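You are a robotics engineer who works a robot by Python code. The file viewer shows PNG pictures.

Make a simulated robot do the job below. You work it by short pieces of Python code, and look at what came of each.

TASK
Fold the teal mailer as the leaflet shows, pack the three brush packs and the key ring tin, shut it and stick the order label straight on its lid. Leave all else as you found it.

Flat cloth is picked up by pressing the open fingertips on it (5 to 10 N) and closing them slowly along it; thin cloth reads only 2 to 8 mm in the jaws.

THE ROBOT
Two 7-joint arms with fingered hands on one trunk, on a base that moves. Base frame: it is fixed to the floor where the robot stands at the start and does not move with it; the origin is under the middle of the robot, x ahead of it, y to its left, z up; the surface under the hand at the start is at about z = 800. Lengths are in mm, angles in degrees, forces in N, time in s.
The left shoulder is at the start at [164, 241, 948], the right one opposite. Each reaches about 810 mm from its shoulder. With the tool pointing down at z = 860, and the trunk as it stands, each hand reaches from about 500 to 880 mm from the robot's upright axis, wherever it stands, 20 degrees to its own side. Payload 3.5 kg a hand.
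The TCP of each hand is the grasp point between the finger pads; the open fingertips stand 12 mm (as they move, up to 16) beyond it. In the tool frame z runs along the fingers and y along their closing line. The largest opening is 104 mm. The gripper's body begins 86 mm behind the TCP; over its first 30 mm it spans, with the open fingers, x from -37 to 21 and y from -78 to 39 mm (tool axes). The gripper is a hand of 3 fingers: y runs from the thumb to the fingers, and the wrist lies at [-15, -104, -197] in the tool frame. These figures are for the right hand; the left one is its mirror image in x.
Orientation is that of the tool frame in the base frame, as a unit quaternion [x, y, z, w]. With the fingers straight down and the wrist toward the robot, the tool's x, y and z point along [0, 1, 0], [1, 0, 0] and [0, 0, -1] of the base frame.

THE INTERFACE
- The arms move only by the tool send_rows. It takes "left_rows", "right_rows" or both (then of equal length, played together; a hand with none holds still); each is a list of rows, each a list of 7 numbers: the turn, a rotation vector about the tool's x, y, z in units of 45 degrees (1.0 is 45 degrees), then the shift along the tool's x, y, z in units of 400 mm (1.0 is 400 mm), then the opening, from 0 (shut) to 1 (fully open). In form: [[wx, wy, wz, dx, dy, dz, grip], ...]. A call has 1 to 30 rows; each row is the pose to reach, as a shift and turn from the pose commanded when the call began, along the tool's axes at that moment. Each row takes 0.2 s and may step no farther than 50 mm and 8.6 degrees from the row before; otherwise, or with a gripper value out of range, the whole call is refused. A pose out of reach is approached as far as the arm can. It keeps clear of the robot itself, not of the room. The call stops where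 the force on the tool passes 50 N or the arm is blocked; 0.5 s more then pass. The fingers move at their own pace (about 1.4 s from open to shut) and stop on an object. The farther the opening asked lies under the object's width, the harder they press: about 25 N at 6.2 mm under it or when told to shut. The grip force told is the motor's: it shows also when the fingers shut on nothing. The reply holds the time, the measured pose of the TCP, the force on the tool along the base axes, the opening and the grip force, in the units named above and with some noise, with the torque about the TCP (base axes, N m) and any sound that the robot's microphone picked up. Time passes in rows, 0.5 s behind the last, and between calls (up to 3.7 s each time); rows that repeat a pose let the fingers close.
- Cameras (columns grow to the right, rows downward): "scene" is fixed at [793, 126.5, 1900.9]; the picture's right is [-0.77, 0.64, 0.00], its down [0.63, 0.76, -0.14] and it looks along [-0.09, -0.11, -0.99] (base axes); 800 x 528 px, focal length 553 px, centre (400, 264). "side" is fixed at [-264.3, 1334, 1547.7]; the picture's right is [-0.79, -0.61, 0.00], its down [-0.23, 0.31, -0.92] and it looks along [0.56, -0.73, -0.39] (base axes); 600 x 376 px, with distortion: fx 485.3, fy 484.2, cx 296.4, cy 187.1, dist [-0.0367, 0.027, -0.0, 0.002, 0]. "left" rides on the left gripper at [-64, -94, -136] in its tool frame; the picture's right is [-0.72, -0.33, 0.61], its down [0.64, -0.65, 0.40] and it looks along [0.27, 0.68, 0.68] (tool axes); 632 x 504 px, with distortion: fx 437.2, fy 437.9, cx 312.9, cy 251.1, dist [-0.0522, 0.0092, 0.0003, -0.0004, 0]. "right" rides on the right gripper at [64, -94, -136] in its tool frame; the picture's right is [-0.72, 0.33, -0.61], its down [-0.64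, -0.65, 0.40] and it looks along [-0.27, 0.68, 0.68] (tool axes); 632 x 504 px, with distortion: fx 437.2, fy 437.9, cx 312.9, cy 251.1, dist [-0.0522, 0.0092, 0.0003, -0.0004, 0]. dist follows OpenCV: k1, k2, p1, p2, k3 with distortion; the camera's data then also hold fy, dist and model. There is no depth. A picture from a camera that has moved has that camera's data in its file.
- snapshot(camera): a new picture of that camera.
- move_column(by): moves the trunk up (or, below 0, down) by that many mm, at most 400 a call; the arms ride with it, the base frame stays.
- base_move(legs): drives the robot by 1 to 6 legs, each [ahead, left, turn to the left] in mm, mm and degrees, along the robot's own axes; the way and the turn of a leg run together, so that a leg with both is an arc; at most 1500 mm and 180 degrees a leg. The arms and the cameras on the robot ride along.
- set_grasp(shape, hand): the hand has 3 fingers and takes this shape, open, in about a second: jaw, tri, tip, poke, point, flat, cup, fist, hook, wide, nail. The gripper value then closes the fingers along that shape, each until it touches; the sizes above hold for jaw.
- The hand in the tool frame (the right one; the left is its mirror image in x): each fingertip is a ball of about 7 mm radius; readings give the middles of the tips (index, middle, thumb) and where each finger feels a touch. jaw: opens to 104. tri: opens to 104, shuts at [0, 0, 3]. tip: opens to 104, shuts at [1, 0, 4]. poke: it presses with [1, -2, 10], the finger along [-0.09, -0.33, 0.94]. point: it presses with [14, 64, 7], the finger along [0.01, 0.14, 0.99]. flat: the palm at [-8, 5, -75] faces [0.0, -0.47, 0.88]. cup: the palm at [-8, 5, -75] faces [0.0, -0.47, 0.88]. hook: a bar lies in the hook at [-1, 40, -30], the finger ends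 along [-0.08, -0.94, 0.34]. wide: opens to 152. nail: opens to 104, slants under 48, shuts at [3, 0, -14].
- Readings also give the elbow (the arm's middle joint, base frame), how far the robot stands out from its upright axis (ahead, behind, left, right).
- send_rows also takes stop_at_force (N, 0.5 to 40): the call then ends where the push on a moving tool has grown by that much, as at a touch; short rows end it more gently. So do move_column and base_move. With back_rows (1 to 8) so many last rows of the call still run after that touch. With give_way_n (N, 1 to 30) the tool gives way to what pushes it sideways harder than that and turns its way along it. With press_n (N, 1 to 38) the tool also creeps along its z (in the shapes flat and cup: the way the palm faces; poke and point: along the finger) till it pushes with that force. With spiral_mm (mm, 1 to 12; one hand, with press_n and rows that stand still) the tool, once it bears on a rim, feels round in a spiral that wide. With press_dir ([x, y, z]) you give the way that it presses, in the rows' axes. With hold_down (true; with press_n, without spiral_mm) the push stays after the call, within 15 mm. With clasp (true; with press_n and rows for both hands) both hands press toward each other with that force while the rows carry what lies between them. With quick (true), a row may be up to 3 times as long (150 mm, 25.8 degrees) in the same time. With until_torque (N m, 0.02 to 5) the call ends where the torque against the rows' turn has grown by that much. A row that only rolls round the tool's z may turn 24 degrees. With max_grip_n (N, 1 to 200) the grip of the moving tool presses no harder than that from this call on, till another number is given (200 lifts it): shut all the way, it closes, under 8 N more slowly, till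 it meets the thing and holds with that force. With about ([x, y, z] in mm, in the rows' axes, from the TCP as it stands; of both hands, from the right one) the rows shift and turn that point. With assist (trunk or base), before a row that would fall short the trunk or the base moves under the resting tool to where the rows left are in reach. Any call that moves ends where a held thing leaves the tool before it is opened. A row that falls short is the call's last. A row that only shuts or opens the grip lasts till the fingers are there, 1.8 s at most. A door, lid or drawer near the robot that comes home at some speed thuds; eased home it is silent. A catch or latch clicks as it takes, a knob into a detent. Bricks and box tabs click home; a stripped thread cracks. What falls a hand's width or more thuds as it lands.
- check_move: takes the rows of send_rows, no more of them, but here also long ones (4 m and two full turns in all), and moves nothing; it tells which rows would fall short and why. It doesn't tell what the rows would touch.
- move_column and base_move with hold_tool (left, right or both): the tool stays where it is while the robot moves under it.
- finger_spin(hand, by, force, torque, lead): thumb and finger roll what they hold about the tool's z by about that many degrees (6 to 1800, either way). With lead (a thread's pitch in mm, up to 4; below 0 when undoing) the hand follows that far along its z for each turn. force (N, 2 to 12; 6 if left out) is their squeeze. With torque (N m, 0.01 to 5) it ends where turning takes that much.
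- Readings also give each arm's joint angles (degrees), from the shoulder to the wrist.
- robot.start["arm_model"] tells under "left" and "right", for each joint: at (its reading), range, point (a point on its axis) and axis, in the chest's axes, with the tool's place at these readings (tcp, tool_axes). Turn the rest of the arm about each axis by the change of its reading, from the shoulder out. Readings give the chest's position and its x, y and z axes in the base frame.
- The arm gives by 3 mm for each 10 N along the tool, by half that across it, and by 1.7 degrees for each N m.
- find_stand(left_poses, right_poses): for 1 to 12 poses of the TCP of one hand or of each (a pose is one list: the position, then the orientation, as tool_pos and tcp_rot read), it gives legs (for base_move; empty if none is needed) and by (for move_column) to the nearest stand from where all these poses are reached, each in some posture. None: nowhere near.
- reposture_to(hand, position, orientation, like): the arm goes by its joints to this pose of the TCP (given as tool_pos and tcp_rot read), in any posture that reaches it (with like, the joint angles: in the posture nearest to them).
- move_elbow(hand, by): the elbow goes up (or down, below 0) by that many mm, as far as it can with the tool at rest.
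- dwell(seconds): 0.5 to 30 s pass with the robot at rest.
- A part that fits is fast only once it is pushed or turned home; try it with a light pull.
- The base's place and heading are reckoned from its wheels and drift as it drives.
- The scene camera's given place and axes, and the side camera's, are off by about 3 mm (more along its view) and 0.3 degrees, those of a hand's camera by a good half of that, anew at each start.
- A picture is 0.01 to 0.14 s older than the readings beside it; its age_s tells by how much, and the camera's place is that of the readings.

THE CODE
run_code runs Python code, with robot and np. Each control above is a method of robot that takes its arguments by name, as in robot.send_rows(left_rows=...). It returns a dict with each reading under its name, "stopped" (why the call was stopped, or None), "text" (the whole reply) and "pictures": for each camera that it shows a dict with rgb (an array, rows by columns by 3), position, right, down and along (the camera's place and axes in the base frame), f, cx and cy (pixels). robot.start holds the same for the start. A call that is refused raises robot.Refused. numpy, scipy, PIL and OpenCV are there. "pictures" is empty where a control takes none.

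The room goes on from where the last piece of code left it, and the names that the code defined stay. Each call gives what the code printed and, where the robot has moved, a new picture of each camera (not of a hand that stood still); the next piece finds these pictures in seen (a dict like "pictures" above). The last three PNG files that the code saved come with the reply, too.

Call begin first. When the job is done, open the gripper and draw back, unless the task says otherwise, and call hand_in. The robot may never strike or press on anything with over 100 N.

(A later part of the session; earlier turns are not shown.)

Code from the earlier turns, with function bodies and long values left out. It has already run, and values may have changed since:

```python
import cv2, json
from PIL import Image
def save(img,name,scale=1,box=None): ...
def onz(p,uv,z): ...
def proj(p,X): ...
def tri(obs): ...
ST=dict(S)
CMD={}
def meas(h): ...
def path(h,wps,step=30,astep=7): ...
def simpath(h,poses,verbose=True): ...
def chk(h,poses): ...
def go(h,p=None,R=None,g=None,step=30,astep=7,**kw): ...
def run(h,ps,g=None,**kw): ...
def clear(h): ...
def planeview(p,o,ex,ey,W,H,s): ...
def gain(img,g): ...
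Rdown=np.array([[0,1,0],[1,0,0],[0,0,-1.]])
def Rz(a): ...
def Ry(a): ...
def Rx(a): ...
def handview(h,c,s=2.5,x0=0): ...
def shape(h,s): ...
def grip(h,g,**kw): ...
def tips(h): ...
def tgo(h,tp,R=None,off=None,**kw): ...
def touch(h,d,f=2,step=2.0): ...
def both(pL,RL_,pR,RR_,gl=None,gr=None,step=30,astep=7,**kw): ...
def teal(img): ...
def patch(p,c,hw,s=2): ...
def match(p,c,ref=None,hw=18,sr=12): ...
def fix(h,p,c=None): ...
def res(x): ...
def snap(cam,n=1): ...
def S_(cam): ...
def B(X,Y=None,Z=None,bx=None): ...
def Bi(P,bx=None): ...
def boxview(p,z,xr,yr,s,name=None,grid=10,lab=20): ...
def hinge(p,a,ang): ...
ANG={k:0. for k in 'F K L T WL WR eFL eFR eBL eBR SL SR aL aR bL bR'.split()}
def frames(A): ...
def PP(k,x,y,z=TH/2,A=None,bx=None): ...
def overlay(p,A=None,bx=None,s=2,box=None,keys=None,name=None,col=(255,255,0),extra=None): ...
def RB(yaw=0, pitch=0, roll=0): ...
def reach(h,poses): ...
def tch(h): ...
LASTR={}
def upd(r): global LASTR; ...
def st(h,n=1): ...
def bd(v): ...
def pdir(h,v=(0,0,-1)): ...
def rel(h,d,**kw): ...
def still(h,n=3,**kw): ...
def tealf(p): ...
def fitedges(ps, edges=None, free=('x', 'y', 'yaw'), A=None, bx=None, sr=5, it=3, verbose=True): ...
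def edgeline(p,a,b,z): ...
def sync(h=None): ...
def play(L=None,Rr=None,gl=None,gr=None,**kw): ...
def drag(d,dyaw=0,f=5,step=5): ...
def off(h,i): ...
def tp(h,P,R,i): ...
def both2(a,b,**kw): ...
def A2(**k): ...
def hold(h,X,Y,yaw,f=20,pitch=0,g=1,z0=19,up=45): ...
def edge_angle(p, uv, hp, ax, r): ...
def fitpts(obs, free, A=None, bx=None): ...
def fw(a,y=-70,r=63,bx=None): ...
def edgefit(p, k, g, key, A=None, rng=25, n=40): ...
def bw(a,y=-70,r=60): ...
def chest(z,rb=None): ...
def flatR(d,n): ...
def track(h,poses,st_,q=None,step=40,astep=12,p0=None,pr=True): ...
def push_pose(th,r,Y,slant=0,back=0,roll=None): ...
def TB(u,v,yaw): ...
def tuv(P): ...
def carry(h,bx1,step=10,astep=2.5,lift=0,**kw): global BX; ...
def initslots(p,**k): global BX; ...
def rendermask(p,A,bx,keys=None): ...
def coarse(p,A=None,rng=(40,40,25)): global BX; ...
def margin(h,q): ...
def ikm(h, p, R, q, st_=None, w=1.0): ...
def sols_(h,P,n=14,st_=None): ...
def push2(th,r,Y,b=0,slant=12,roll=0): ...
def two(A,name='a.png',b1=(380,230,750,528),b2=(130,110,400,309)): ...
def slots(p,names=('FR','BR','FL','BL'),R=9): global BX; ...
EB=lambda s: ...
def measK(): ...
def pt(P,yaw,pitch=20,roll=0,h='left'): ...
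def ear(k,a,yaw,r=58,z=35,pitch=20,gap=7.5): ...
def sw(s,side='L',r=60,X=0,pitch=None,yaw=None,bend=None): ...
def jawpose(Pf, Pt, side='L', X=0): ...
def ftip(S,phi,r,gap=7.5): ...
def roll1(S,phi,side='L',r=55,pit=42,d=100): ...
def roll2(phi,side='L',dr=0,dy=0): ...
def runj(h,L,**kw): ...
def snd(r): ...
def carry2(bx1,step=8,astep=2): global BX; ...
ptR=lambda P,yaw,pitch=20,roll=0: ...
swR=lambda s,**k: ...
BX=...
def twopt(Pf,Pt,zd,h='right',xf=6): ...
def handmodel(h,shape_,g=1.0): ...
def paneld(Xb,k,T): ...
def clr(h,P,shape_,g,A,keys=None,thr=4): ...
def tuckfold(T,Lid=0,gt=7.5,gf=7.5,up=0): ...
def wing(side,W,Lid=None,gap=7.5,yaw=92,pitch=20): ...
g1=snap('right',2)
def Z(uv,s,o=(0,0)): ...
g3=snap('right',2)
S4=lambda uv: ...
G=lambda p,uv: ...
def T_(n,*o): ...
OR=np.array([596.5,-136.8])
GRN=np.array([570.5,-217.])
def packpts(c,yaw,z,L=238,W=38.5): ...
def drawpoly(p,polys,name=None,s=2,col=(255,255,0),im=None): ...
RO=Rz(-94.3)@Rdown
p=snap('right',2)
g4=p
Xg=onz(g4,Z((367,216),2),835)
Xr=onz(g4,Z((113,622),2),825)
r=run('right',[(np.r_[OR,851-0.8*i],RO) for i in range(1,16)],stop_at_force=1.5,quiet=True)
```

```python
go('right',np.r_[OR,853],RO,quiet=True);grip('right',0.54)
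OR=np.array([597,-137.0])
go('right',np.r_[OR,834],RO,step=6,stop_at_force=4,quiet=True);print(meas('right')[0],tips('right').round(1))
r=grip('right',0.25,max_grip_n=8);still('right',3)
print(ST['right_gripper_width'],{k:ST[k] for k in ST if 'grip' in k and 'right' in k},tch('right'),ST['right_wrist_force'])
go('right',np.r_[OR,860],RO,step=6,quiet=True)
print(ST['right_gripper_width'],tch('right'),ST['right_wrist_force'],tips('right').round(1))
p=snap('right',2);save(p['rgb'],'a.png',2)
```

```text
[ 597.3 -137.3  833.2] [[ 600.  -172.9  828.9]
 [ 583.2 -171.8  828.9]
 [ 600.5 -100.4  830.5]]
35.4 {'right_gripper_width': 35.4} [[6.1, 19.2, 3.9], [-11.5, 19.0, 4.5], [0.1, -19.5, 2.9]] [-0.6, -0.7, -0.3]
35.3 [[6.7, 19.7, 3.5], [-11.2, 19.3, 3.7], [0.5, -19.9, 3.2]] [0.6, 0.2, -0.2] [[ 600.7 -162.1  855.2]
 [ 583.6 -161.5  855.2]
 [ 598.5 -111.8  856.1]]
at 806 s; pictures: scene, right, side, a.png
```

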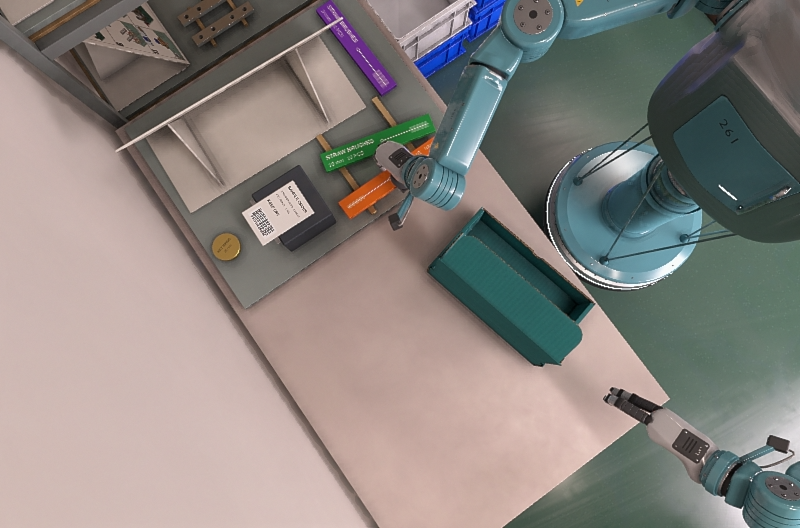

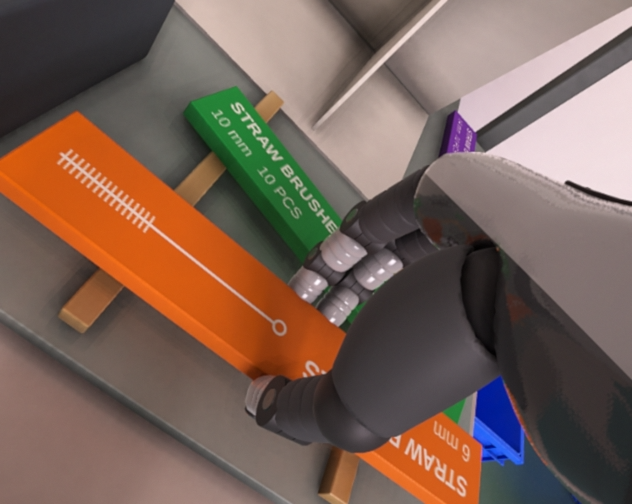

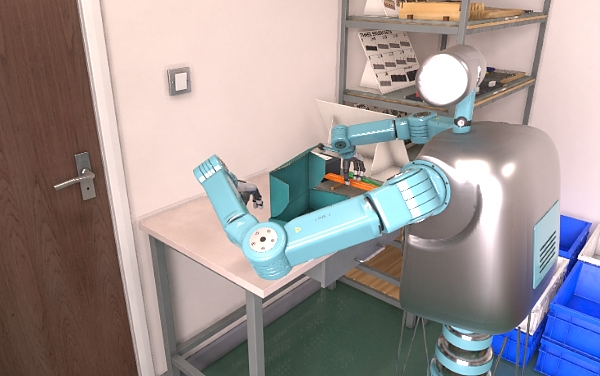

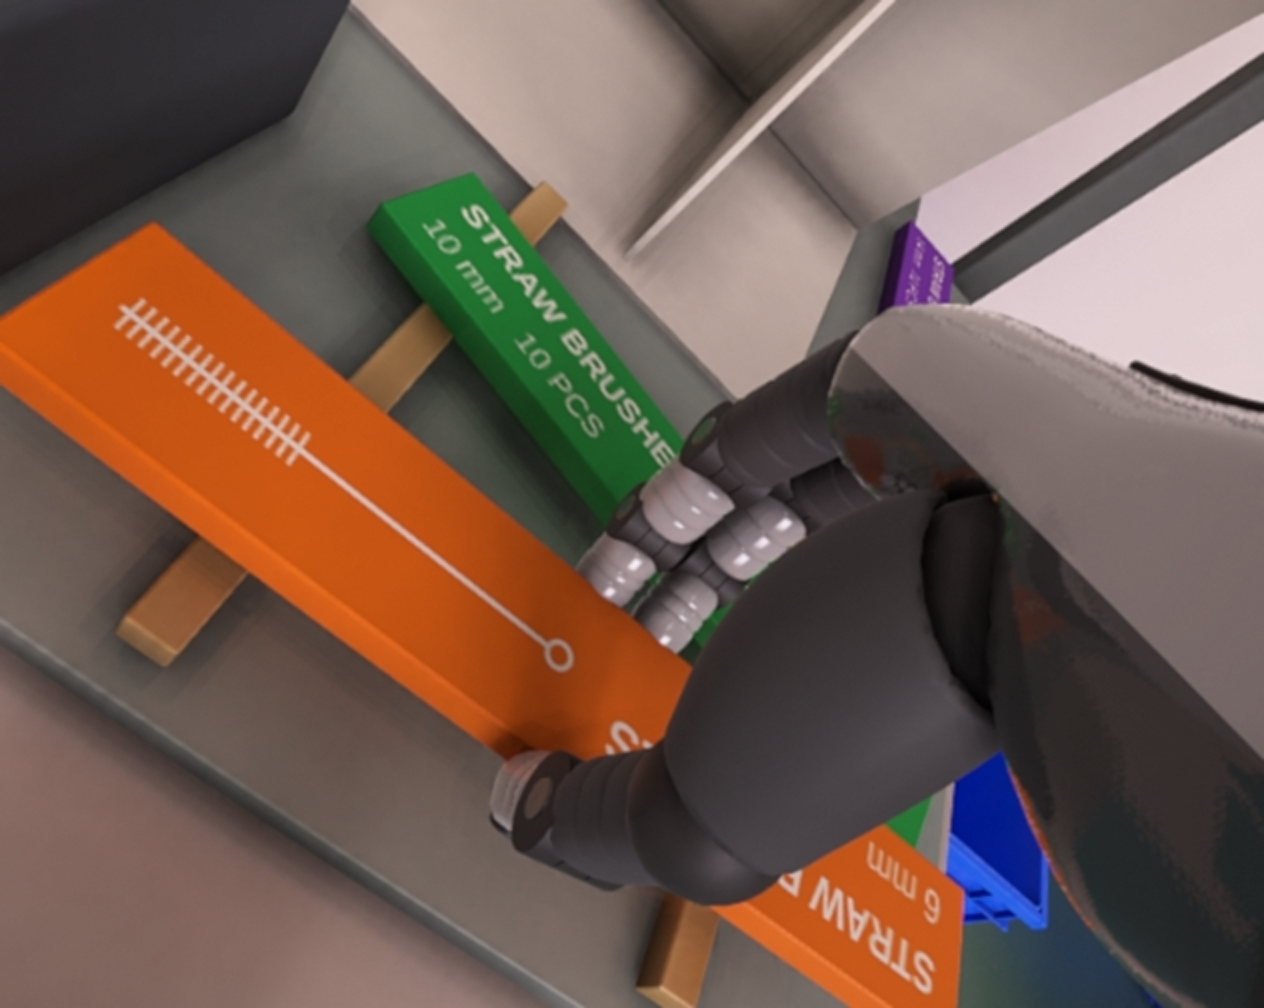

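```python
def intool(h,X):
    p_,R_=meas(h);return (np.array(X)-p_)@R_
zt=meas('right')[0][2]+1
for uv in ((154,222),(0,322),(964,893),(559,655)): print(intool('right',onz(p,Z(uv,2),zt)).round(1))
wp=[(np.r_[OR,905],RO),(np.array([490,-110,915.]),Rz(-55)@Rdown),(B(-85,-150,115),RB(0)),(B(-50,0,105),RB(0))]
_=track('right',wp,ST)
run('right',path('right',wp,step=22,astep=6),quiet=True);st('right')
pr=snap('right',2);overlay(pr,s=2,name='a.png');pl=snap('left');p,_=two(ANG,'b.png');overlay(pl,s=1.5,name='c.png')
```

```text
[119.7  18.1  -1. ]
[119.7 -15.9  -1. ]
[-115.4   21.2   -1. ]
[13.3  1.2 -1. ]
right err 0 max 0 [98, 30, -97, 61, 61, -102, 121] elb [332, -134, 1140]
right err 0 max 0 [102, 57, -101, 116, 53, -95, 111] elb [235, -241, 1154]
right err 0 max 0 [104, 57, -102, 120, 55, -60, 62] elb [237, -240, 1157]
right err 0 max 0 [100, 29, -100, 112, 50, -71, 80] elb [335, -130, 1149]
right tips [[-25.9, 4.2, 100.1], [-25.2, -12.9, 100.1], [-75.9, -1.4, 101.1]] F [ 0.4  0.1 -0.3] touch [[6.1, 19.6, 4.2], [-10.6, 19.6, 4.3], [-0.3, -19.5, 3.2]] w 36.0
at 816 s; pictures: scene, right, side, a.png, b.png, c.png
```

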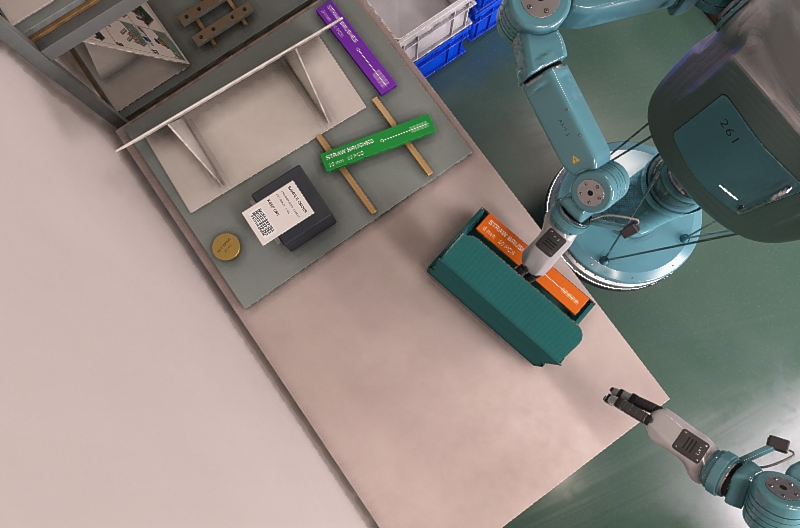

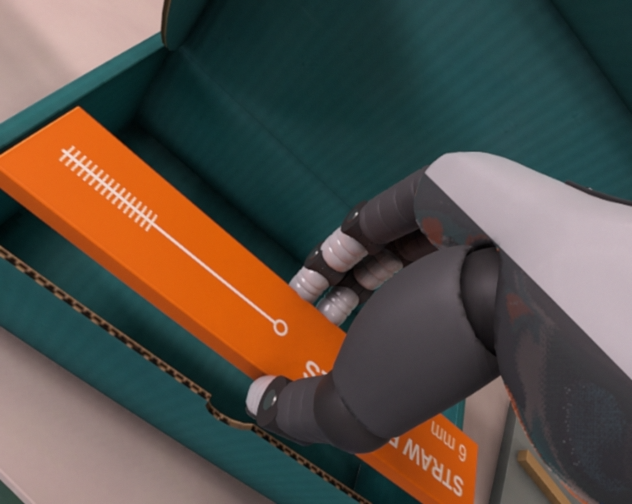

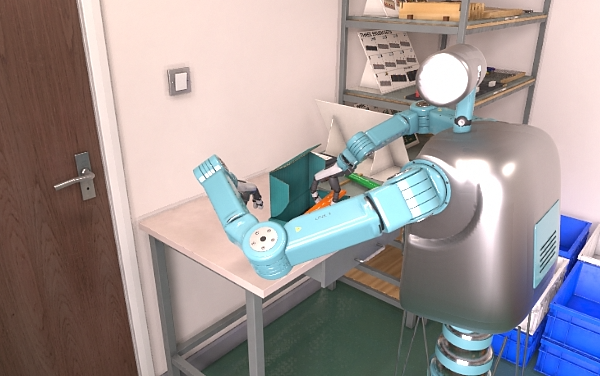

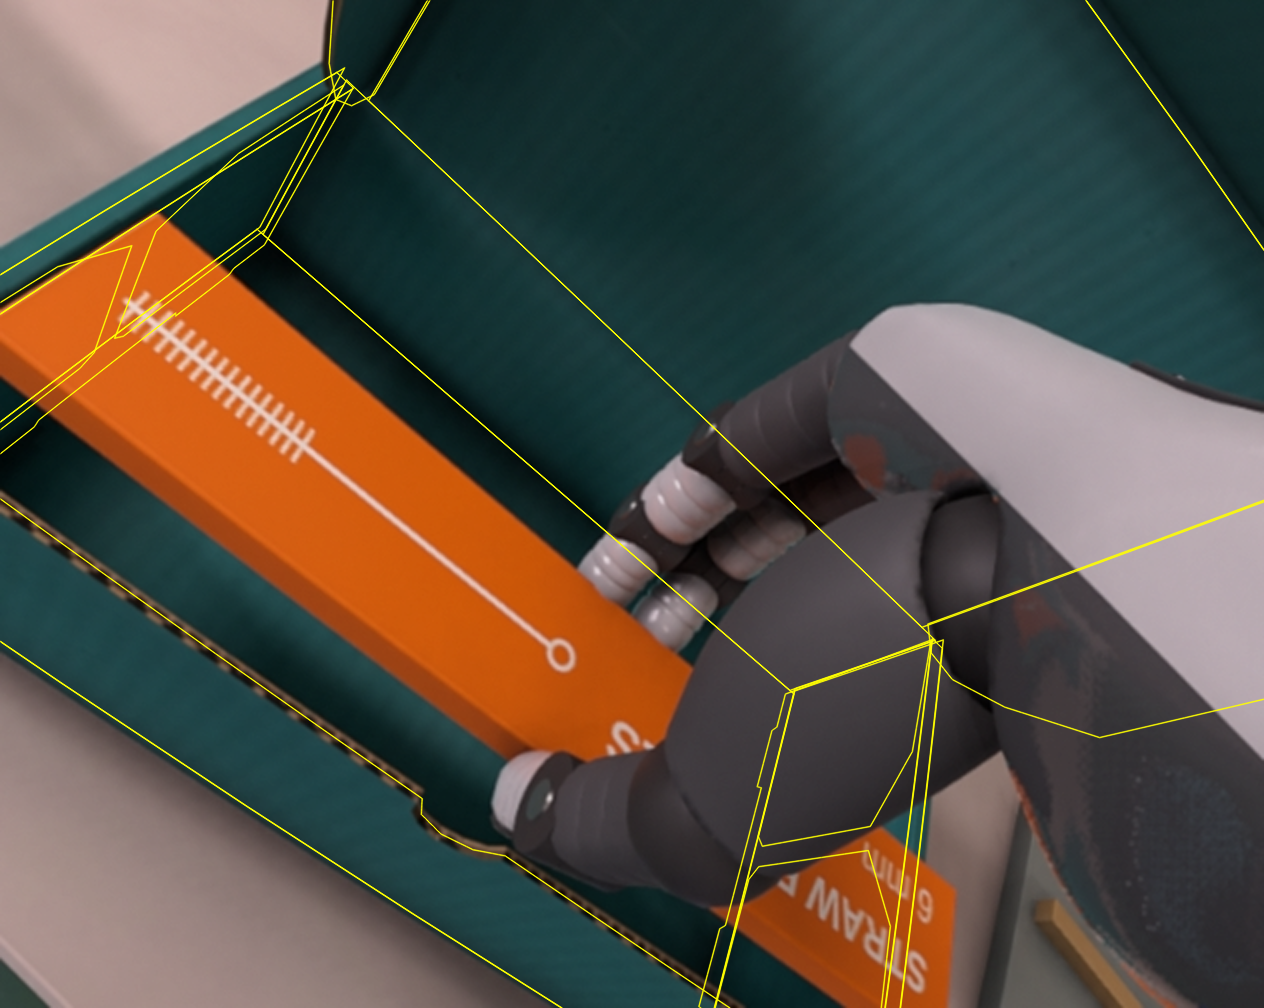

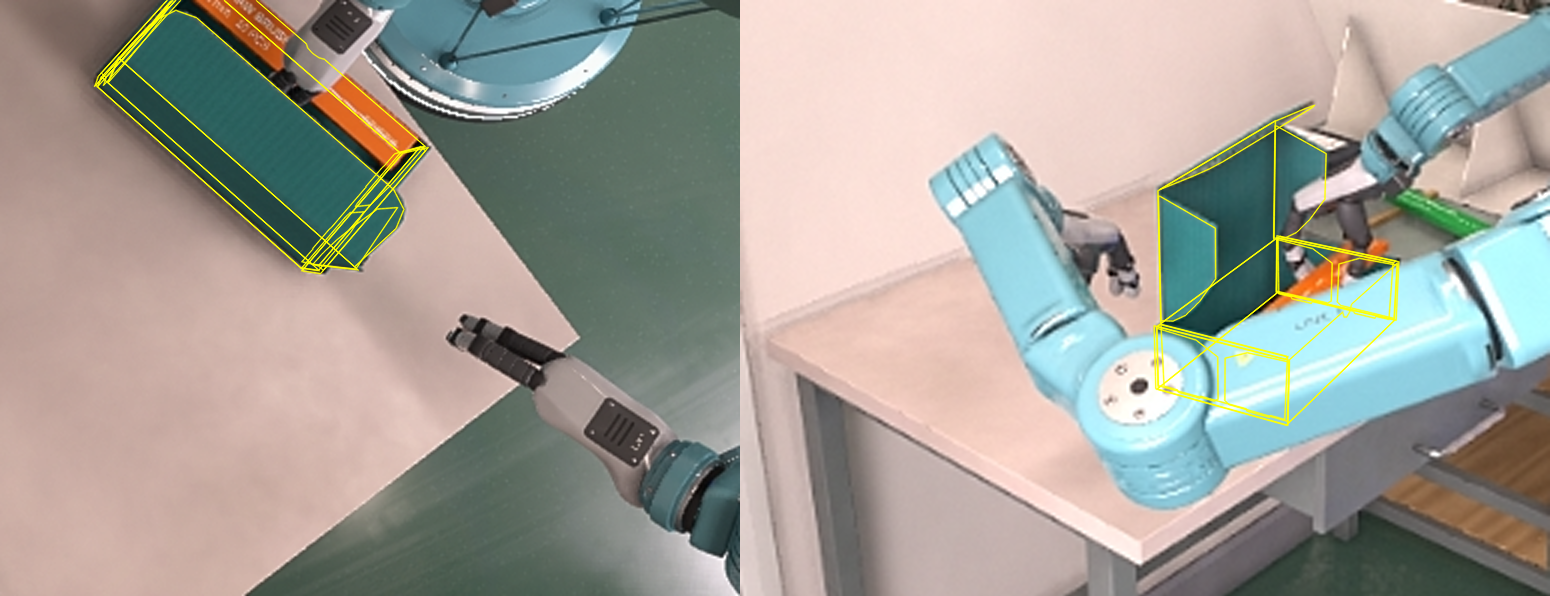

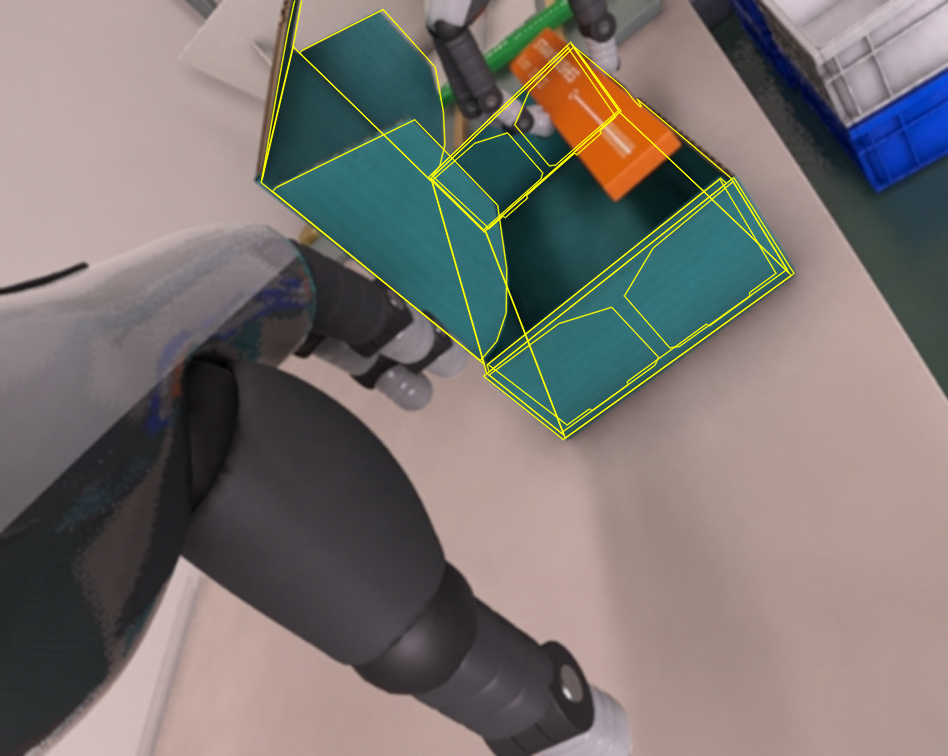

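```python
def colmask(p,col):
    hsv=cv2.cvtColor(p['rgb'],cv2.COLOR_RGB2HSV);H,S,V=[hsv[...,i].astype(int) for i in range(3)]
    return {'or':(H>5)&(H<20)&(S>170)&(V>90),'gr':(H>52)&(H<75)&(S>120)&(V>60),'pu':(H>128)&(H<150)&(S>110)&(V>50)}[col]
boxview(p,106,(-100,20),(-160,160),4,name='a.png')
for X in (10,17,22):
    for pit in (0,8): print(X,pit,clr('right',(B(X,0,12),RB(0,pit)),'jaw',0.47,ANG,keys=['F','K','L','T','WL','WR'],thr=10))
for X,z in((-30,90),(-22,60),(-22,40),(0,40),(19,35)):print(X,z,clr('right',(B(X,0,z),RB(0,0)),'jaw',0.35,ANG,keys=['F','K','L','T','WL','WR'],thr=10))
print(Bi(tri([(pl,Z((680,143),1.5)),(pr,Z((0,322),2))])[0]),tri([(pl,Z((600,181),1.5)),(pr,Z((157,213),2))]),Bi(tri([(pl,Z((600,181),1.5)),(pr,Z((157,213),2))])[0]))
```

```text
10 0 {'mid1.0-K': 9.7}
10 8 {}
17 0 {'mid1.0-K': 2.7, 'mid0.6-L': 9.9}
17 8 {'mid1.0-K': 8.1}
22 0 {'mid1.0-K': -2.3, 'mid0.4-L': 5.2}
22 8 {'mid1.0-K': 3.1}
-30 90 {}
-22 60 {}
-22 40 {}
0 40 {}
19 35 {'mid1.0-K': 4.5, 'mid1.0-L': 5.4}
[-66.9 120.6  99.6] (array([517. , 283.6, 908.4]), [array([ 1.8, -0.1]), array([ 3.2, -1.6])]) [-31.6 117.7 107.9]
at 816 s; pictures: a.png
```

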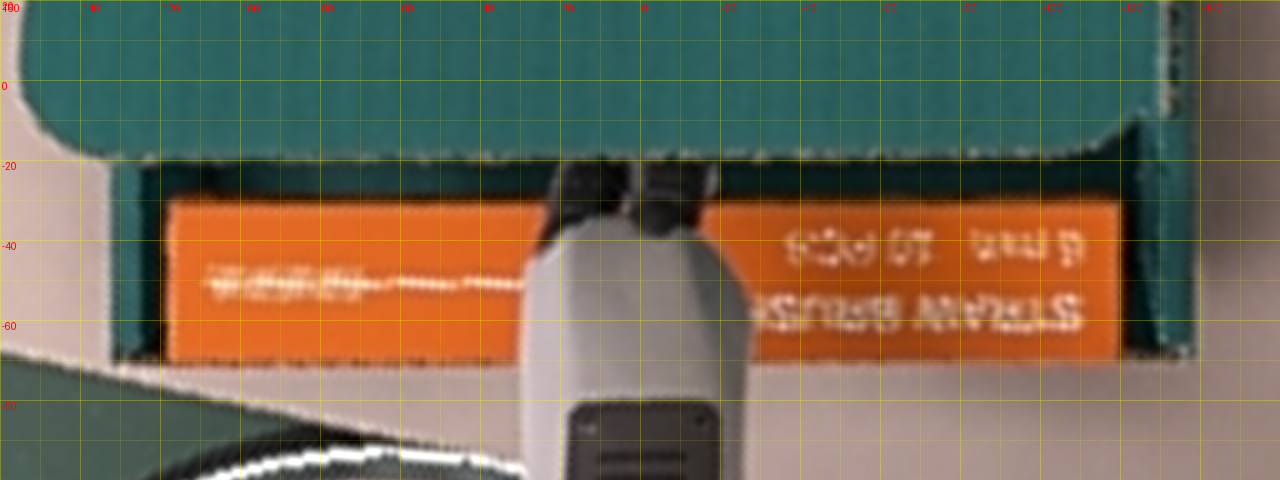

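```python
def setdown(Y,X=16,z0=22,z1=7,pit=4,g=0.47,yaw=0):
    r=run('right',path('right',[(B(-28,Y,92),RB(yaw)),(B(-22,Y,62),RB(yaw)),(B(-18,Y,z0+16),RB(yaw)),(B(X,Y,z0+8),RB(yaw,pit)),(B(X,Y,z0),RB(yaw,pit))],step=8),stop_at_force=3,quiet=True);print(r['stopped']);st('right')
    if r['stopped']: return False
    r=go('right',B(X,Y,z1),step=1.2,stop_at_force=1.2,quiet=True);print(r['stopped'],Bi(meas('right')[0]).round(1));st('right')
    return True
ok=setdown(0.5)
pr=snap('right',2);overlay(pr,s=2,name='a.png')
```

```text
None
right tips [[41.1, 5.7, 19.6], [41.7, -11.4, 19.7], [-8.9, -0.1, 17.1]] F [ 0.6  0.  -0.2] touch [[5.5, 18.6, 4.0], [-10.9, 18.8, 4.5], [-0.8, -19.5, 2.6]] w 36.0
stopped in row 6 (right hand): the force on the tool changed by as much as was asked; the commanded pose now lies on the row's line, as far along as the tool got [16.1 -0.8 17.2]
right tips [[40.5, 5.6, 16.5], [41.1, -12.0, 14.7], [-9.6, -1.9, 11.9]] F [ 0.3 -0.   0.3] touch [[6.4, 19.5, 2.6], [-11.0, 19.0, 4.8], [-0.3, -20.9, 3.8]] w 36.0
at 826 s; pictures: scene, right, side, a.png
```

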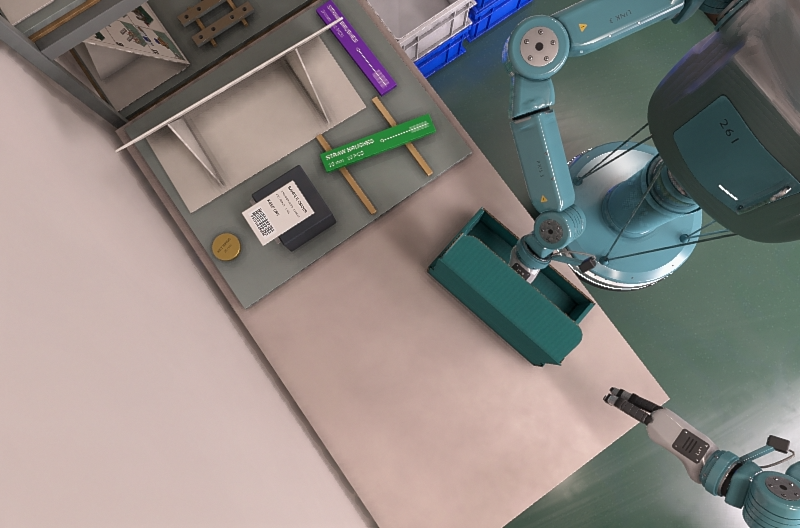

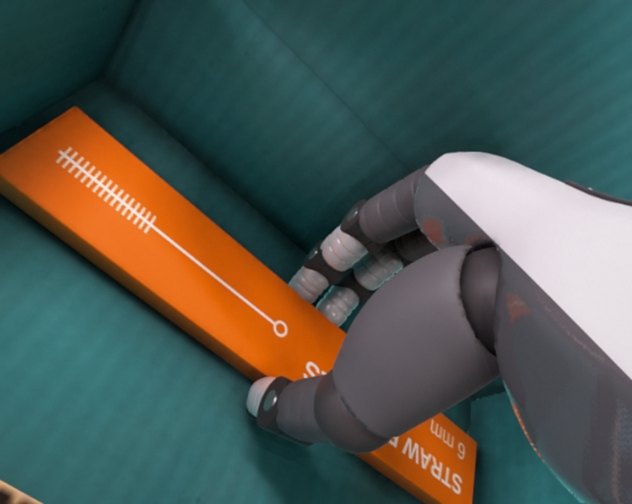

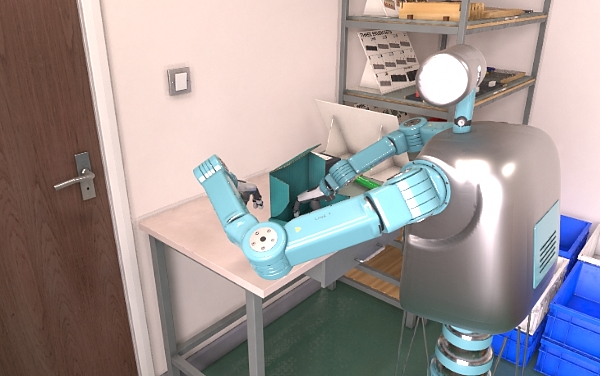

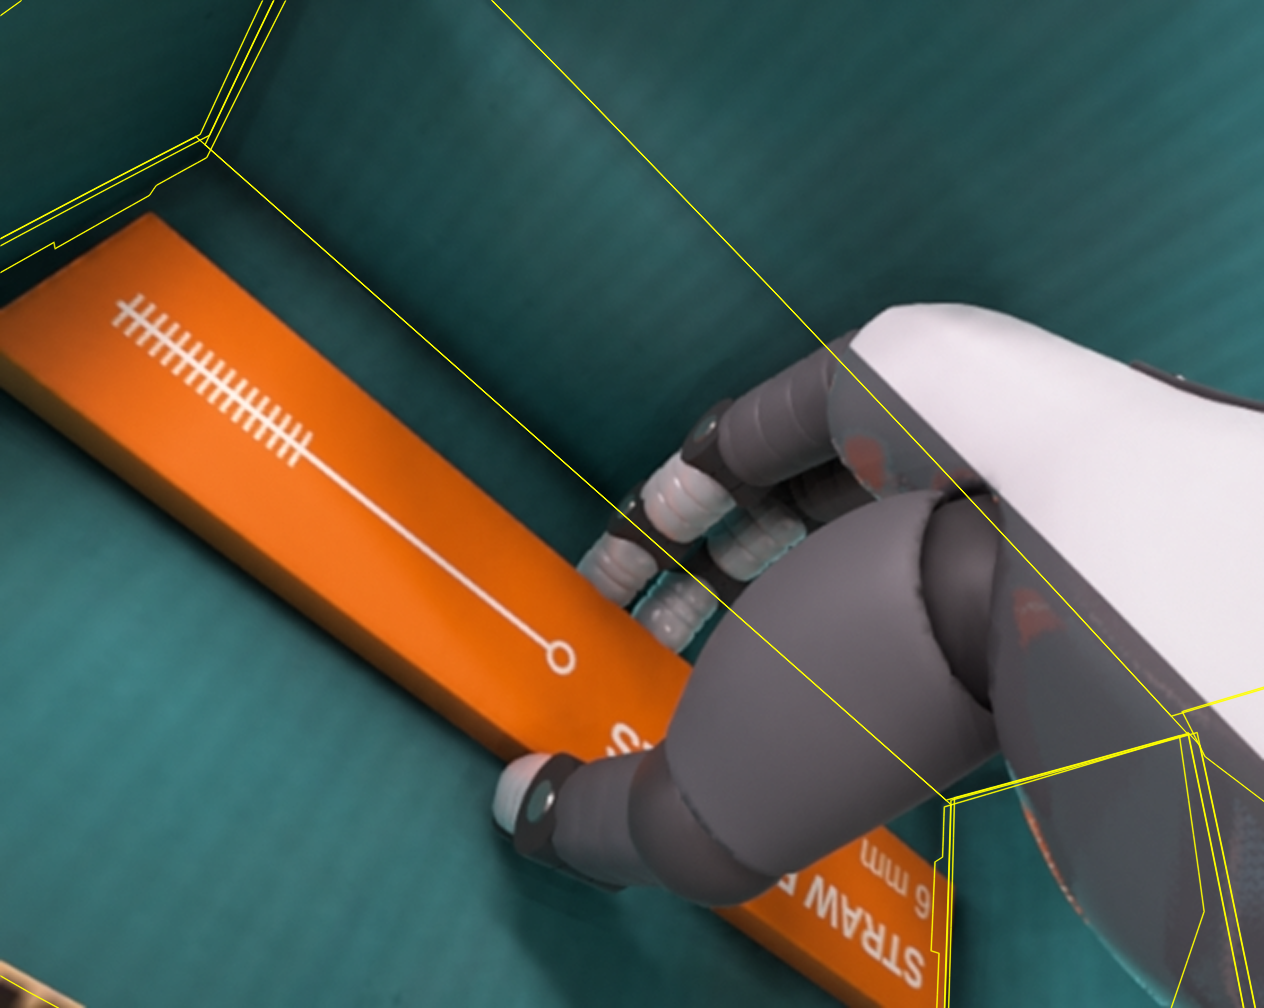

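```python
r=go('right',B(16,0.5,11),step=1.0,stop_at_force=2,quiet=True);print(r['stopped'],Bi(meas('right')[0]).round(1));st('right')
grip('right',0.46);still('right',2);st('right');snd(LASTR)
z=Bi(CMD['right'][0])[2]
run('right',path('right',[(B(15,0.5,z+22),RB(0,4)),(B(-15,0.5,z+45),RB(0,0)),(B(-40,0,115),RB(0))],step=10),quiet=True);st('right')
pr=snap('right',2);im=overlay(pr,s=2);drawpoly(pr,[packpts(B(16,0,0),BX[2]+90,800.5+12.5)],'a.png',col=(255,0,255),im=im)
```

```text
stopped in row 3 (right hand): the force on the tool changed by as much as was asked; the commanded pose now lies on the row's line, as far along as the tool got [15.7 -0.3 17. ]
right tips [[39.4, 5.6, 14.6], [40.7, -11.6, 14.5], [-9.5, 1.3, 12.2]] F [ 0.3  0.2 -0.6] touch [[6.0, 19.0, 4.1], [-10.1, 19.0, 3.5], [0.8, -20.9, 3.9]] w 36.5
right tips [[44.7, 6.1, 14.9], [46.3, -10.0, 15.9], [-17.5, 1.4, 11.3]] F [-0.5  0.4  0.6] touch [None, [-11.4, 61.8, -34.1], [5.0, -36.3, 12.4]] w 48.1
right tips [[-9.9, 7.3, 110.4], [-8.6, -8.9, 110.9], [-72.0, 1.2, 111.1]] F [-0.1 -0.8 -0.3] touch None w 48.2
at 834 s; pictures: scene, right, side, a.png
```

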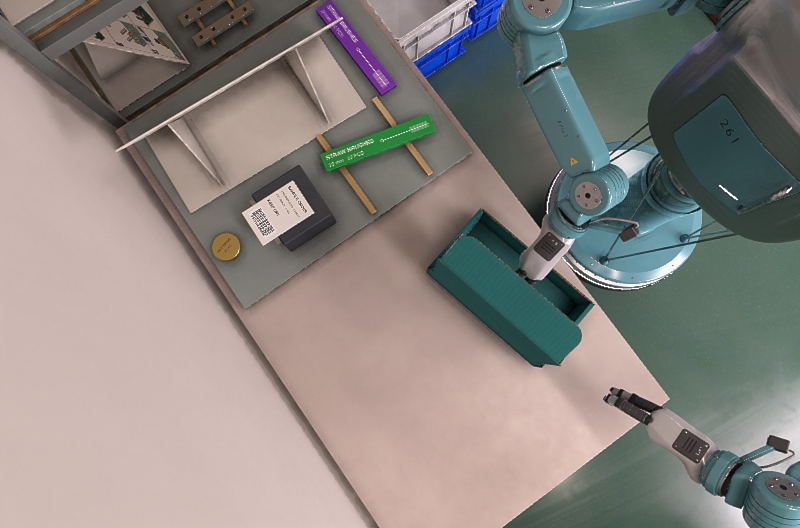

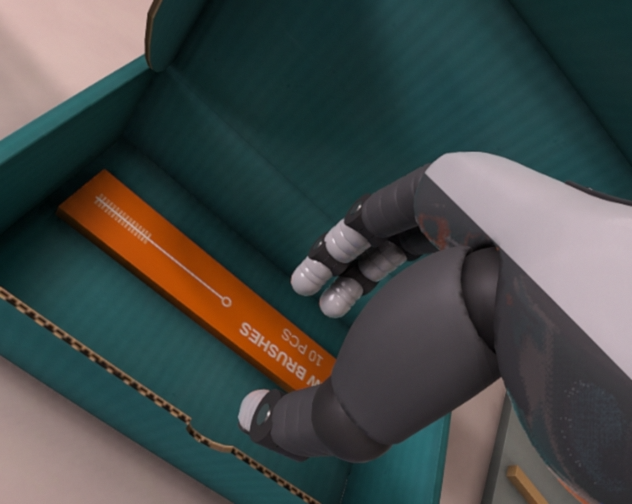

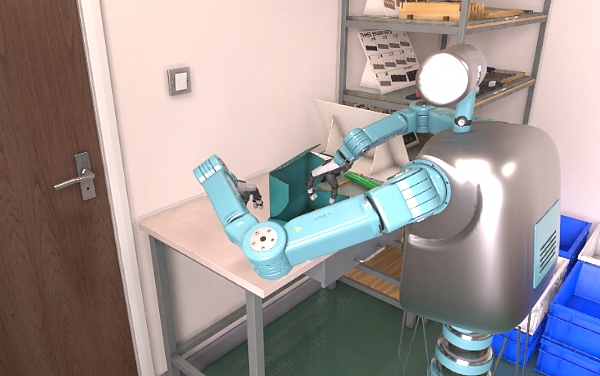

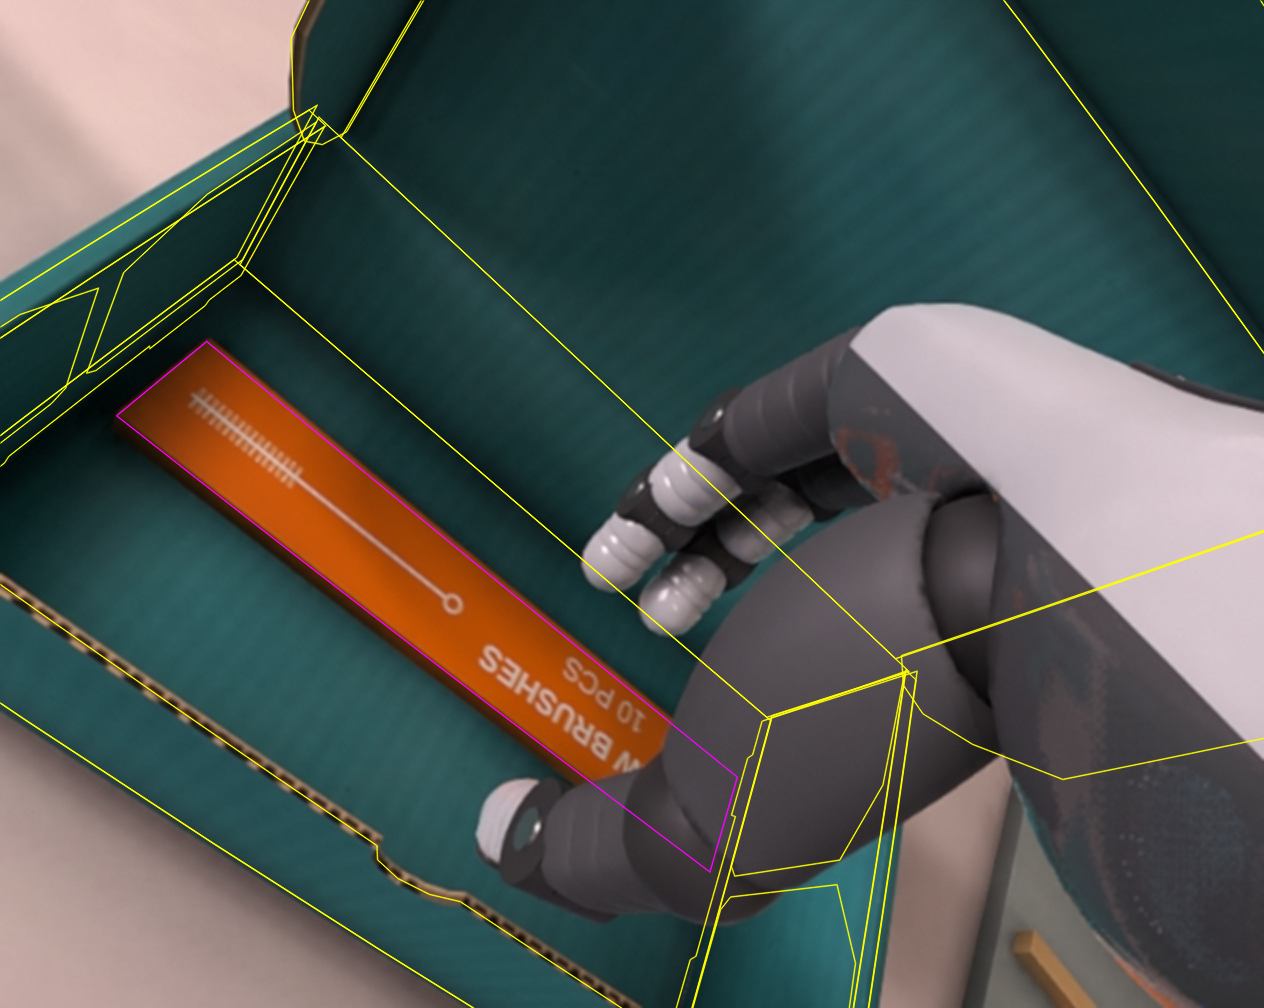

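```python
GRN=np.array([573,-218.]);RG=Rz(-107.8)@Rdown
wp=[(B(-90,-130,135),RB(-5)),(np.array([500,-150,925.]),Rz(-60)@Rdown),(np.r_[GRN,885],RG),(np.r_[GRN,855],RG)]
_=track('right',wp,ST)
run('right',path('right',wp),0.54,quiet=True);print(meas('right')[0],ST['right_joint angles'],tips('right').round(1))
p=snap('right',2);drawpoly(p,[packpts(GRN,-17.8,834.3)],'a.png')
```

```text
right err 0 max 0 [105, 54, -100, 123, 54, -68, 70] elb [249, -230, 1164]
right err 0 max 0 [103, 60, -100, 110, 54, -94, 107] elb [223, -247, 1158]
right err 0 max 0 [95, 35, -97, 53, 62, -100, 122] elb [317, -154, 1129]
right err 0 max 0 [92, 33, -98, 50, 61, -97, 123] elb [320, -148, 1114]
[ 573.3 -216.9  854.6] [91.8, 32.9, -96.7, 49.8, 60.7, -97.1, 122.5] [[ 568.8 -252.3  850.8]
 [ 551.7 -246.5  850.1]
 [ 584.4 -183.1  851.5]]
at 842 s; pictures: scene, right, side, a.png
```

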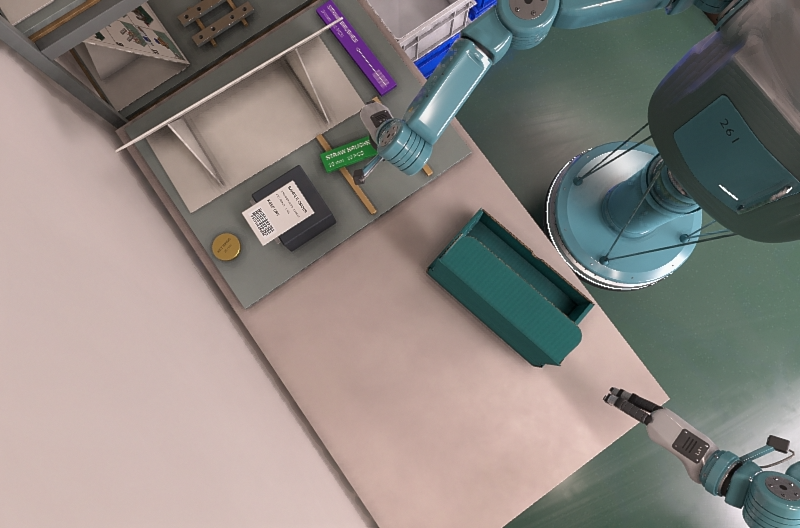

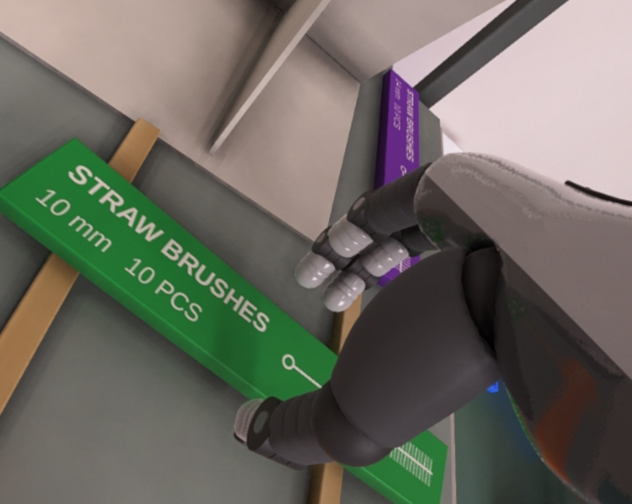

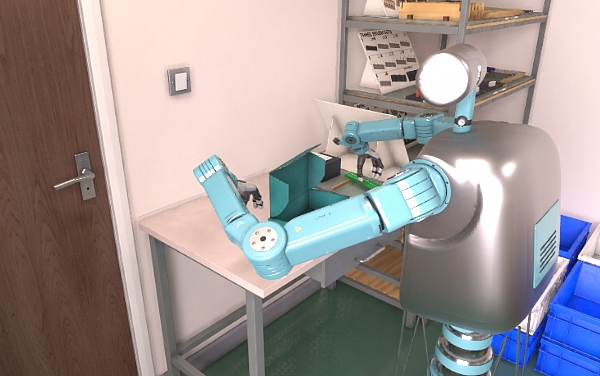

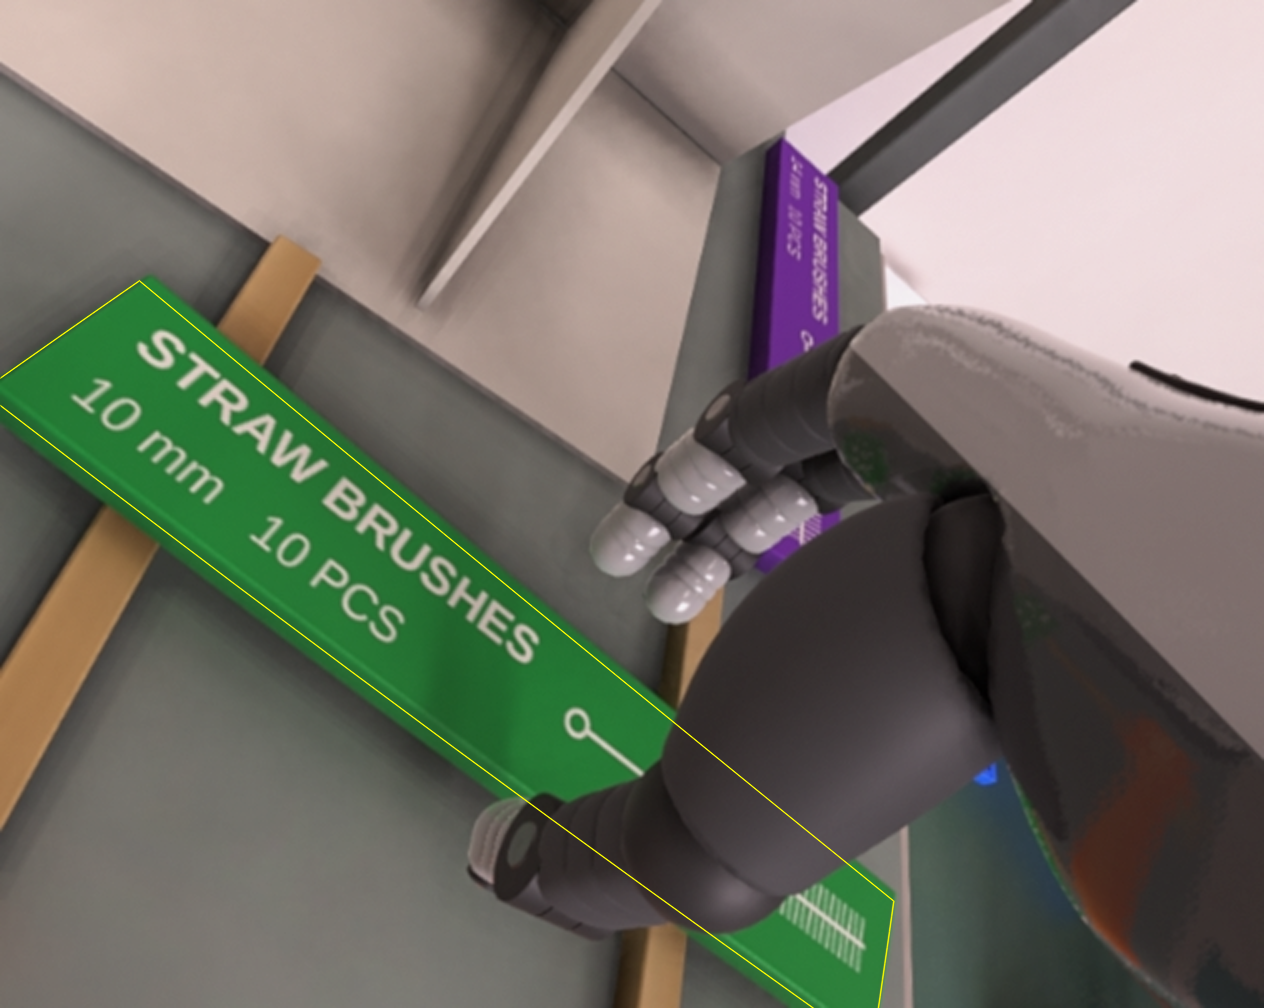

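```python
GRN=np.array([572.5,-218.7])
go('right',np.r_[GRN,834.5],RG,step=6,stop_at_force=4,quiet=True);print(meas('right')[0],tips('right').round(1))
r=grip('right',0.25,max_grip_n=8);still('right',3);print(ST['right_gripper_width'],tch('right'),ST['right_wrist_force'])
go('right',np.r_[GRN,865],RG,step=6,quiet=True);print(ST['right_gripper_width'],tch('right'),ST['right_wrist_force'])
if 33<ST['right_gripper_width']<40:
    wp=[(np.array([550,-195,895.]),Rz(-104)@Rdown),(np.array([490,-120,915.]),Rz(-55)@Rdown),(B(-85,-150,115),RB(0)),(B(-50,0,105),RB(0))]
    run('right',path('right',wp,step=22,astep=6),quiet=True);st('right')
    p=snap('scene',2);boxview(p,106,(-100,20),(-160,160),4,name='a.png')
    pr=snap('right',2);overlay(pr,s=2,name='b.png')
```

```text
[ 574.2 -218.   833.4] [[ 569.7 -253.4  829.6]
 [ 552.6 -247.6  828.8]
 [ 585.3 -184.2  830.4]]
37.1 [[5.3, 19.8, 3.9], [-11.3, 20.1, 2.2], [-0.1, -20.6, 3.7]] [1.1, 0.3, 0.2]
37.1 [[6.0, 20.3, 4.5], [-10.8, 19.8, 3.2], [-0.5, -19.7, 2.7]] [0.5, 1.0, 0.0]
right tips [[-25.6, 7.6, 100.3], [-25.9, -11.3, 99.9], [-75.2, 1.7, 100.5]] F [-0.1 -0.5  0. ] touch [[6.8, 19.7, 4.3], [-11.4, 20.2, 4.7], [0.3, -19.6, 3.6]] w 36.0
at 858 s; pictures: scene, right, side, a.png, b.png
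```

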